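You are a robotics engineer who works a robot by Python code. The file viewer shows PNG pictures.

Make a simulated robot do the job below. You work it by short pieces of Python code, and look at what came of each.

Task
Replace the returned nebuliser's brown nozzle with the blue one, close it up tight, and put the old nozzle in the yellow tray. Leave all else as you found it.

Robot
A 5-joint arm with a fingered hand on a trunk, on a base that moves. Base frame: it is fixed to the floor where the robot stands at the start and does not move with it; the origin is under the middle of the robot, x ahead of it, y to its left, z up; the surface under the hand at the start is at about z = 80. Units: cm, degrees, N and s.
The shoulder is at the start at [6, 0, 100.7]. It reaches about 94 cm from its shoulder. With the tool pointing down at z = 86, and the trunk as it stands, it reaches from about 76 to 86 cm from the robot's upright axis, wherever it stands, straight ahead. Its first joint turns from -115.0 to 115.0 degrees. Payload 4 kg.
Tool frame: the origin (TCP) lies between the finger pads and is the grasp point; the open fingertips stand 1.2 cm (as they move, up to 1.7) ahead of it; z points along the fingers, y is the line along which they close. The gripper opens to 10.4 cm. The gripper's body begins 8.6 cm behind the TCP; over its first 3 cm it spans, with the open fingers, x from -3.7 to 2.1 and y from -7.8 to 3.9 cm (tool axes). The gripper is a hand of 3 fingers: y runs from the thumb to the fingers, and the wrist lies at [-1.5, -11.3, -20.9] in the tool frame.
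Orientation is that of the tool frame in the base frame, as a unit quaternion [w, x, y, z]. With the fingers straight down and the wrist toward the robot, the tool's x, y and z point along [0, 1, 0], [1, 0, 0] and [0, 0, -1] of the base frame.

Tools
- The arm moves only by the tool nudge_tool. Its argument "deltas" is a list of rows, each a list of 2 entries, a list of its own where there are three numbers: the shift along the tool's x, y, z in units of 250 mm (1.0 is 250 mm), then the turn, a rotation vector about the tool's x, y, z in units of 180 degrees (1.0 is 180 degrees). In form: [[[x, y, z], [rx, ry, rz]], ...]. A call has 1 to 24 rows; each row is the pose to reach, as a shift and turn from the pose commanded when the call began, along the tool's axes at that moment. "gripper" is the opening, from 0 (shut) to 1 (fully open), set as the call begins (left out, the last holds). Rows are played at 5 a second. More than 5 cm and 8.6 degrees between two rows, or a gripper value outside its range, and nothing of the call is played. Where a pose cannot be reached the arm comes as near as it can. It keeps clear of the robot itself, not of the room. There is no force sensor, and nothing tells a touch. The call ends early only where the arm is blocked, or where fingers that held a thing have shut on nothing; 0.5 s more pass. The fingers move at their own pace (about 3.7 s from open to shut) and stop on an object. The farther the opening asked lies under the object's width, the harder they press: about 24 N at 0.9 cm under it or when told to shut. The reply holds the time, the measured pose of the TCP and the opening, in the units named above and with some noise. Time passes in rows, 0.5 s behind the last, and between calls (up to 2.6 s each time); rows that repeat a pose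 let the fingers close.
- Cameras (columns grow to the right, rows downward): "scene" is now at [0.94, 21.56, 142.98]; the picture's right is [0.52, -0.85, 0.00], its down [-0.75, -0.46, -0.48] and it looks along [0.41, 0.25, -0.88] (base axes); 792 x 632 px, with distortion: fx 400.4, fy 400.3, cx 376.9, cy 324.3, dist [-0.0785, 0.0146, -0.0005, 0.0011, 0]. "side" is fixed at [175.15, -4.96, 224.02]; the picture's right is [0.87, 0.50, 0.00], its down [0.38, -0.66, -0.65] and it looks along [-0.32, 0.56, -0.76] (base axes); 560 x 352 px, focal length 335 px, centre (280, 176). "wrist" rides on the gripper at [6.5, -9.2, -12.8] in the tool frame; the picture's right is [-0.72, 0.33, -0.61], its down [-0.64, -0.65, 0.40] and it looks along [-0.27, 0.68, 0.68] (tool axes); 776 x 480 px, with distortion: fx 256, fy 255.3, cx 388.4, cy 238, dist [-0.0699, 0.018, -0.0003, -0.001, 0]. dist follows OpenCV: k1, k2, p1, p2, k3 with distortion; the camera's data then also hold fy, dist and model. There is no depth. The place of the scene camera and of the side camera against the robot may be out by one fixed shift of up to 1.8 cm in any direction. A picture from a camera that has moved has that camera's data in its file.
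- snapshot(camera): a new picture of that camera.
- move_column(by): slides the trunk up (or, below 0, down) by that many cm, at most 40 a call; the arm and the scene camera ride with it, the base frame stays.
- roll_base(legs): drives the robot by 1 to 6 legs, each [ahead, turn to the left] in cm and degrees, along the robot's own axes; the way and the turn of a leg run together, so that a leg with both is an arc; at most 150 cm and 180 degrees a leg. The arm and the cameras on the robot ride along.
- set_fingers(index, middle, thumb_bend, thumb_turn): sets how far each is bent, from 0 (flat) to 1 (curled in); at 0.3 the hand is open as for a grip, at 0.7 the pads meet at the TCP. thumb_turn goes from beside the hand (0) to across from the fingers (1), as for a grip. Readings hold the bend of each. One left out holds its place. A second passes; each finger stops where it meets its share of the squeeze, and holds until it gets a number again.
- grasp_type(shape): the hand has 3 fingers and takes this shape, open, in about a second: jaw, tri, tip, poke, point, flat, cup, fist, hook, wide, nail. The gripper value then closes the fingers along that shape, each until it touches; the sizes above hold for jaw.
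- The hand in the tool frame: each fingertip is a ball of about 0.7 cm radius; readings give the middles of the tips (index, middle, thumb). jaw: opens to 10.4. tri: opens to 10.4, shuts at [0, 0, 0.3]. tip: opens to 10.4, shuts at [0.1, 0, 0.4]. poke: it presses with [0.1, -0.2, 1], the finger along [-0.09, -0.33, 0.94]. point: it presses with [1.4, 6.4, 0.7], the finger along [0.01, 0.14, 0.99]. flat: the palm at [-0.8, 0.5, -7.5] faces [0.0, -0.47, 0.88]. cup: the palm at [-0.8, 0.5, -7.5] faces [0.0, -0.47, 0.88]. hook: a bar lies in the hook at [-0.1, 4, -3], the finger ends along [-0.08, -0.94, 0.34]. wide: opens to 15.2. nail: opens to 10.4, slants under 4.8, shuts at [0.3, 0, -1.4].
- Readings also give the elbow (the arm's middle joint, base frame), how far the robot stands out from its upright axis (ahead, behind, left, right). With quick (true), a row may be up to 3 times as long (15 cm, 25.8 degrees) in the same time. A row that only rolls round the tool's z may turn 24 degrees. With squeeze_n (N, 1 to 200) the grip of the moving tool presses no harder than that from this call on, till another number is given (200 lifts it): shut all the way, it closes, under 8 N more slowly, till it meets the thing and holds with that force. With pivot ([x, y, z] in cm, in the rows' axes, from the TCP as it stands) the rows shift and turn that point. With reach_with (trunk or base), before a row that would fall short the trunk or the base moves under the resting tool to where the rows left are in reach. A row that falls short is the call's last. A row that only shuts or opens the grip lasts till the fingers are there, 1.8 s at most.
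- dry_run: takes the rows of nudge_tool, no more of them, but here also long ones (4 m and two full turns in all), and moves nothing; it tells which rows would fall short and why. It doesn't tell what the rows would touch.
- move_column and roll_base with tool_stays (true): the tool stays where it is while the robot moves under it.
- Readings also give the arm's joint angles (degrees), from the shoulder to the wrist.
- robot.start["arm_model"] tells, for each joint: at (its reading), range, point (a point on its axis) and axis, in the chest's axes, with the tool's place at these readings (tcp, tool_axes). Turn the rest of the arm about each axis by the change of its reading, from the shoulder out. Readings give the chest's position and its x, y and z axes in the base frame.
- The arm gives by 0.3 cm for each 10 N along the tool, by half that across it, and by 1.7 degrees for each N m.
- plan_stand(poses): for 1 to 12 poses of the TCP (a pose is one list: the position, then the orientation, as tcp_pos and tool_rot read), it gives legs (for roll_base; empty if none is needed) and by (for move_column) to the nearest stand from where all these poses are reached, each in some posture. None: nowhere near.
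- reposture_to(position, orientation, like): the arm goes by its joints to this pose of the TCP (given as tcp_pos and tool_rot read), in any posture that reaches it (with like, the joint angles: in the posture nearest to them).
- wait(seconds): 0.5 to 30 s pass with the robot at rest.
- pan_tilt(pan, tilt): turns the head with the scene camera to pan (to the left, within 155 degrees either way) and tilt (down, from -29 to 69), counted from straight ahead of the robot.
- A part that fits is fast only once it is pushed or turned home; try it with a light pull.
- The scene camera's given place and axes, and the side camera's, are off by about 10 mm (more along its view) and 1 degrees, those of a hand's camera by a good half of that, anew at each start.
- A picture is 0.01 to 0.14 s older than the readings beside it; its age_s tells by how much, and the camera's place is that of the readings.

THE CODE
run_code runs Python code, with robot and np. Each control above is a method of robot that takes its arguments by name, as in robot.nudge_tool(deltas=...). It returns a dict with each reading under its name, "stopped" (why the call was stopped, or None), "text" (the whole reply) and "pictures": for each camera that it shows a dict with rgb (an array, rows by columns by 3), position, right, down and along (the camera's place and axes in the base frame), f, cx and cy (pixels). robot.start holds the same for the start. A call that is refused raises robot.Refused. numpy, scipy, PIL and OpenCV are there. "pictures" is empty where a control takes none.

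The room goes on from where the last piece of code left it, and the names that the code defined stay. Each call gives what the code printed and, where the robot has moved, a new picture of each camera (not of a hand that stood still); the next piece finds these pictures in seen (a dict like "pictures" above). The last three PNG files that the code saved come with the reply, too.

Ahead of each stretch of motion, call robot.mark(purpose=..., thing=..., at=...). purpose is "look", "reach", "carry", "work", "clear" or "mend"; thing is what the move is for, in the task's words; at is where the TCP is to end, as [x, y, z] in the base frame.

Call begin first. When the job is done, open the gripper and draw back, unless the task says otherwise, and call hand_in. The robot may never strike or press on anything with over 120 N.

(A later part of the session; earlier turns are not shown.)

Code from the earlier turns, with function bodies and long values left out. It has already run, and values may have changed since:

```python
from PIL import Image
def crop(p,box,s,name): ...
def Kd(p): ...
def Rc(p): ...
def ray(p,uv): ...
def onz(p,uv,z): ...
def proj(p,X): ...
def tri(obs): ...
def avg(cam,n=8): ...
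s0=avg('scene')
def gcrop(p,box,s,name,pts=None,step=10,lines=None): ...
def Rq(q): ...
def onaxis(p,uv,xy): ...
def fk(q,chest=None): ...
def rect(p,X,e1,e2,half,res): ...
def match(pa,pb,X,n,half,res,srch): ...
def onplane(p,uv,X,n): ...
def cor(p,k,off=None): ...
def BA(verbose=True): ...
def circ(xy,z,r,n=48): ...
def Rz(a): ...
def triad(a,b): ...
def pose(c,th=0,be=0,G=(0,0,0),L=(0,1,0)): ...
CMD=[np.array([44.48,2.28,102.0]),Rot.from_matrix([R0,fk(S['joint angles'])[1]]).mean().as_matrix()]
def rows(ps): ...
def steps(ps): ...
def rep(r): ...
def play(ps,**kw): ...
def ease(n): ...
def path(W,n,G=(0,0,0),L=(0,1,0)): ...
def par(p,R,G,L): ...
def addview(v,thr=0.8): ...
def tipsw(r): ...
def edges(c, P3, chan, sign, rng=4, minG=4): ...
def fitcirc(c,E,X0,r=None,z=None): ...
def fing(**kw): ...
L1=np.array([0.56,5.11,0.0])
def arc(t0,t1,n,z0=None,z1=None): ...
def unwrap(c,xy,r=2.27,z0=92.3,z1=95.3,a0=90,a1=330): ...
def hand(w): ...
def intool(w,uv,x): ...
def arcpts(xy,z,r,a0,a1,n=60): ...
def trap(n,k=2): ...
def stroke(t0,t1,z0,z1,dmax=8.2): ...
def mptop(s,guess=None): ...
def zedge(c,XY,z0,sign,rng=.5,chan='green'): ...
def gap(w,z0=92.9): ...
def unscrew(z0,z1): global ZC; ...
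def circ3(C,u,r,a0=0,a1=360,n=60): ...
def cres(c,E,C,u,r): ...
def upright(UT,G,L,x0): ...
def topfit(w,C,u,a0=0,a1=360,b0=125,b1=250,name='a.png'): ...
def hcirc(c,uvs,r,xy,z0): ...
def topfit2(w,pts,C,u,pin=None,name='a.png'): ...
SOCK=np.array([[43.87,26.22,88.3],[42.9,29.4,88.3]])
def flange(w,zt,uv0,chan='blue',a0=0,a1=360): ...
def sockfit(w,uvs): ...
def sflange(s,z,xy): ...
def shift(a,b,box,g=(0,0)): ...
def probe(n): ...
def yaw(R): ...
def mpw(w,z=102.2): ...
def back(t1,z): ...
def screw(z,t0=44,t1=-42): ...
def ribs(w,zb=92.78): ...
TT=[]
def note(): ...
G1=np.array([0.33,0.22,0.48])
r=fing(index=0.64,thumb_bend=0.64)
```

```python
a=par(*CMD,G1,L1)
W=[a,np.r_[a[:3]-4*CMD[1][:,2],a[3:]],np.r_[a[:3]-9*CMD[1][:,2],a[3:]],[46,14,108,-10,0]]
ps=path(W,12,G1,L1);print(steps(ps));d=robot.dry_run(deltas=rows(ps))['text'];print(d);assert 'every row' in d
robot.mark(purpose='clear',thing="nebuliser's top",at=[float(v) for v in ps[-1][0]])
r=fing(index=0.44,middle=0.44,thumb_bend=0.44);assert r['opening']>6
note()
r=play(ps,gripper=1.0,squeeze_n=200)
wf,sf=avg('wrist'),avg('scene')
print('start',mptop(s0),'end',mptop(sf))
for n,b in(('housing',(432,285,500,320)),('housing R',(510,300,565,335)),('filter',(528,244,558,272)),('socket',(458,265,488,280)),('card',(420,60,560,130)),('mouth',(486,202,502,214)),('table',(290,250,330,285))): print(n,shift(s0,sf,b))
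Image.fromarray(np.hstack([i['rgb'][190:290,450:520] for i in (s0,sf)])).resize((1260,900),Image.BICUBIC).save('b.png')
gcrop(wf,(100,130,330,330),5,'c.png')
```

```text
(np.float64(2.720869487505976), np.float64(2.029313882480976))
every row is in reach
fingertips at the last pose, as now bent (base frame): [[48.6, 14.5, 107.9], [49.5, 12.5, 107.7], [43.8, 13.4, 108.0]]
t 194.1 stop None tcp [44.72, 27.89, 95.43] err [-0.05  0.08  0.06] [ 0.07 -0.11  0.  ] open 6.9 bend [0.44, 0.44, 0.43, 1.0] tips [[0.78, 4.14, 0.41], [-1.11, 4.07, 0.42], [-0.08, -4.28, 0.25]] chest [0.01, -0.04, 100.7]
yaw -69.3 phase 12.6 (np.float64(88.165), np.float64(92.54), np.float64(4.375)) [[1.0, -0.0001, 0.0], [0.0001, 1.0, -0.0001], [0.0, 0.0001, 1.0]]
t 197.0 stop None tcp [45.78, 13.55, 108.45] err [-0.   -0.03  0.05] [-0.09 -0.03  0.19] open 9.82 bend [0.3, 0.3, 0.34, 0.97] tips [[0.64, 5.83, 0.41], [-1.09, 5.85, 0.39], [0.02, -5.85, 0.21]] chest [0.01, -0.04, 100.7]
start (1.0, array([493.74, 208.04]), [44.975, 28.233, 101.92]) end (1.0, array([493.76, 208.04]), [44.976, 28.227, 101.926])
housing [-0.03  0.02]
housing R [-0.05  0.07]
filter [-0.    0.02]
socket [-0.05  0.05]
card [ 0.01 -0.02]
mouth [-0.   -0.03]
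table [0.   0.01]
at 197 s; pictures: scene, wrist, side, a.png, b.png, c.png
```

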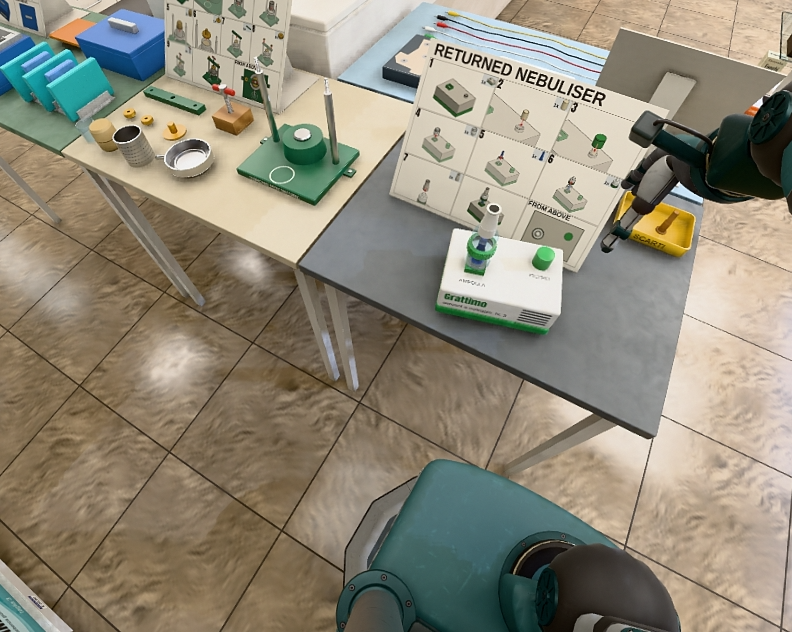

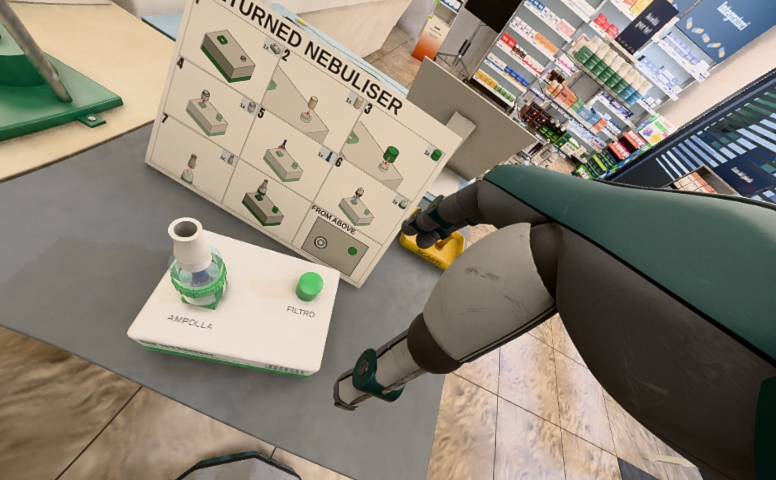

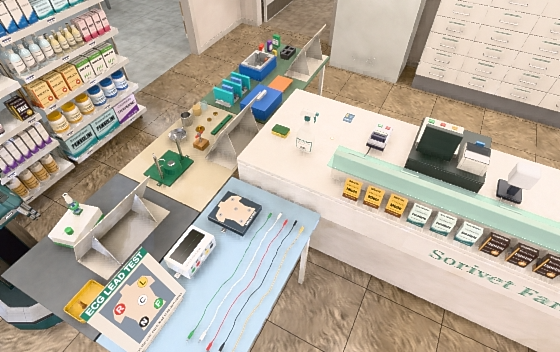

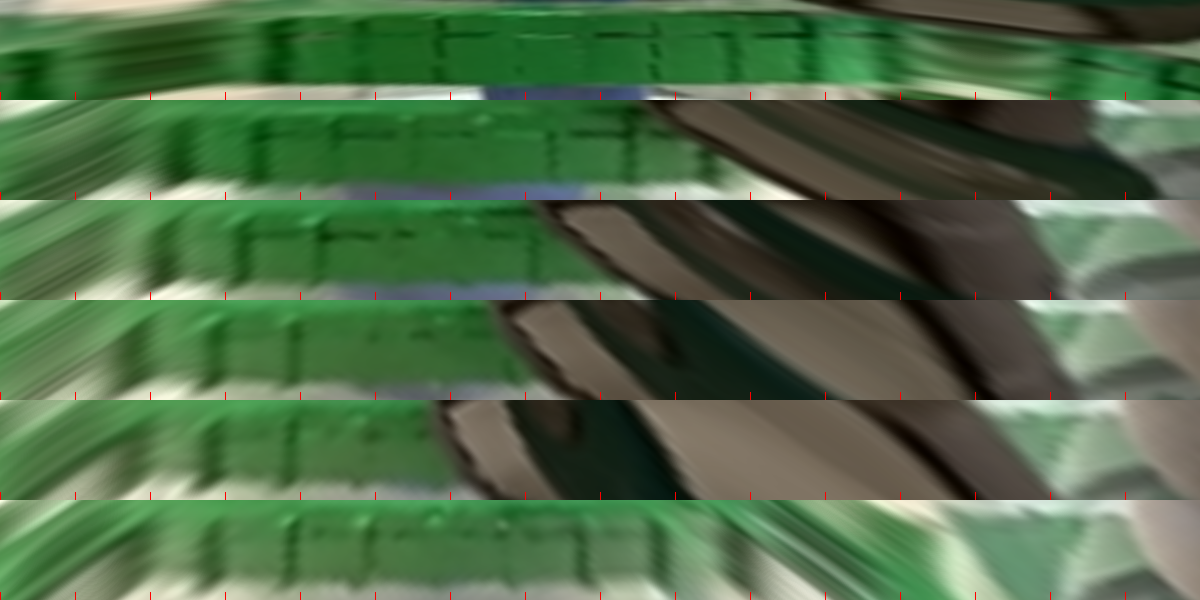

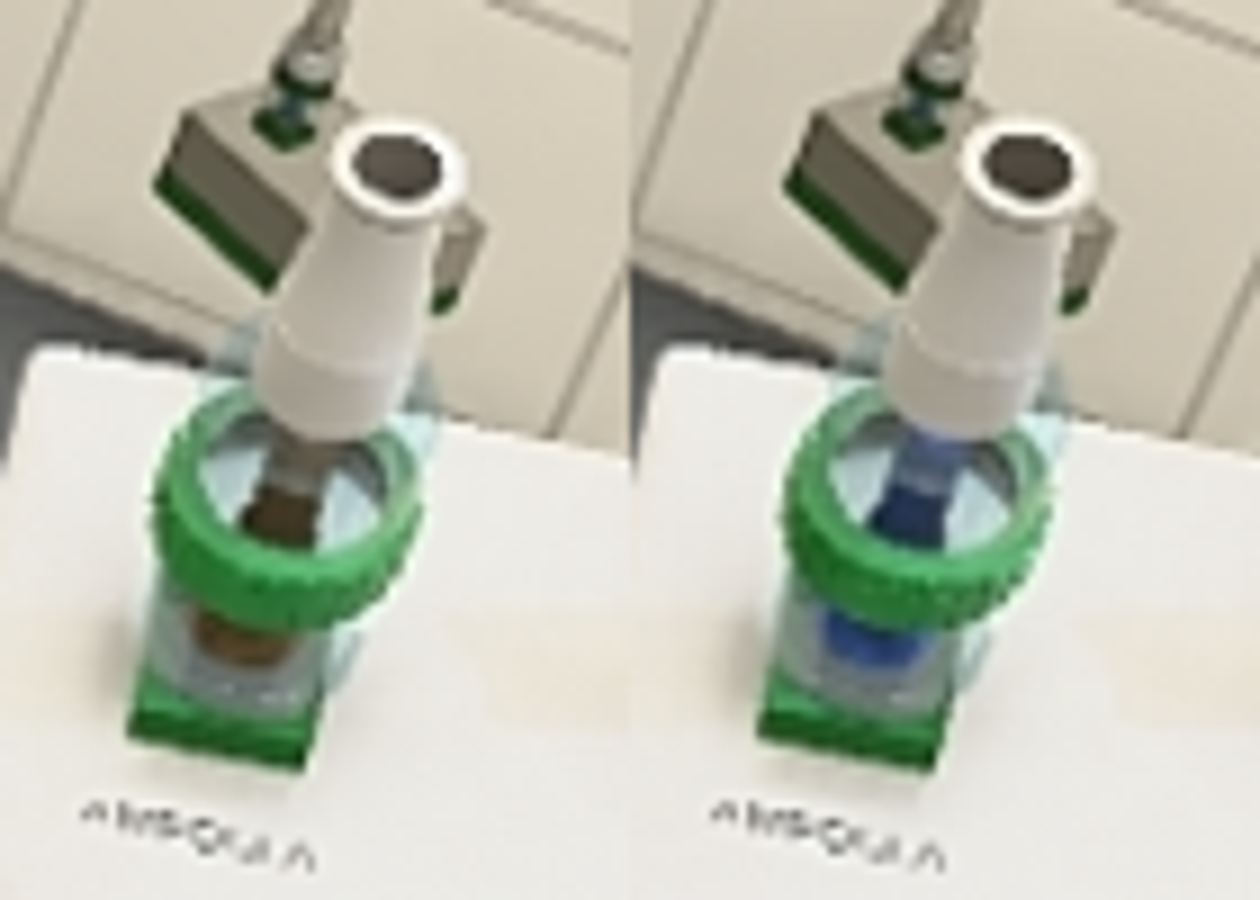

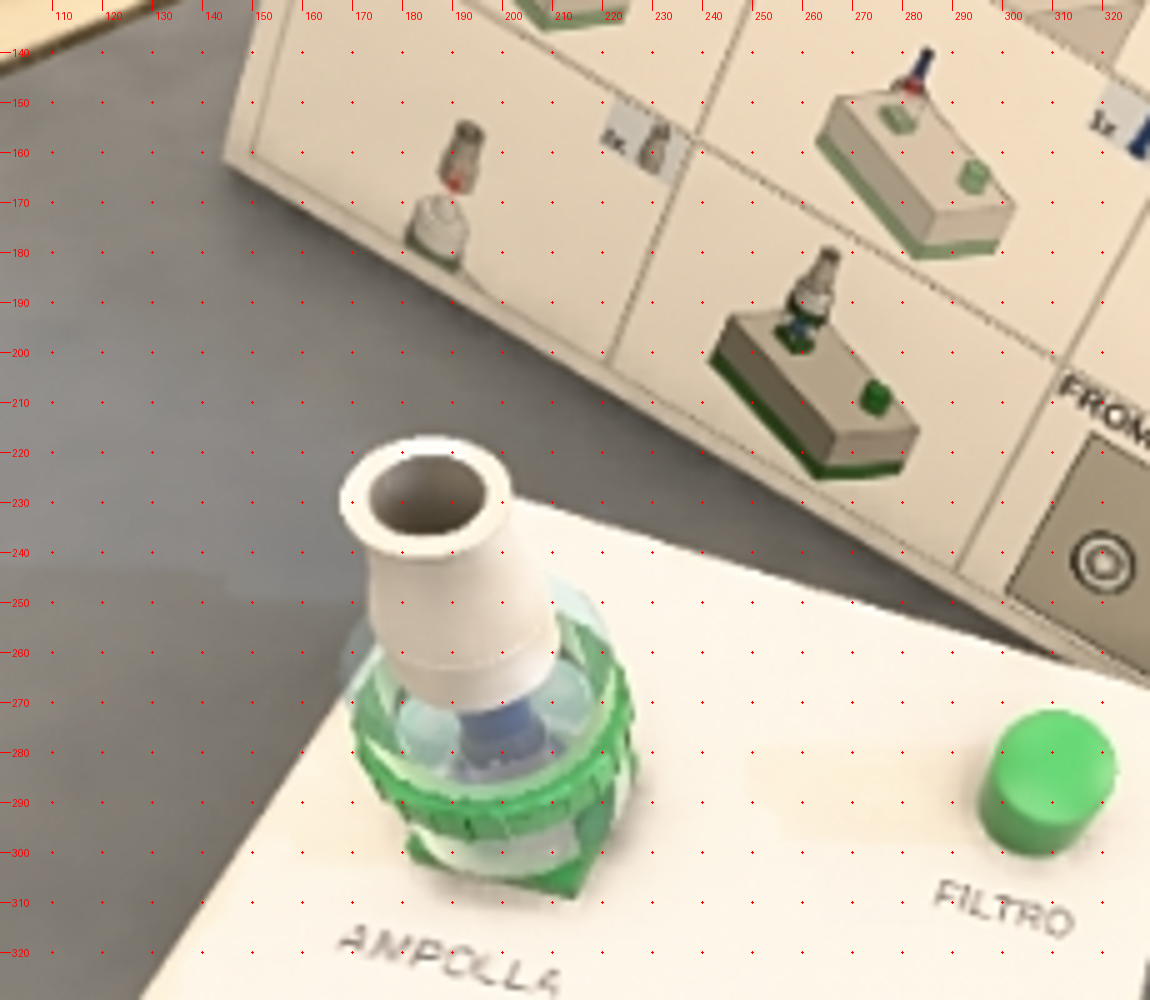

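Request:
hand_in()

```text
Handed in.
```

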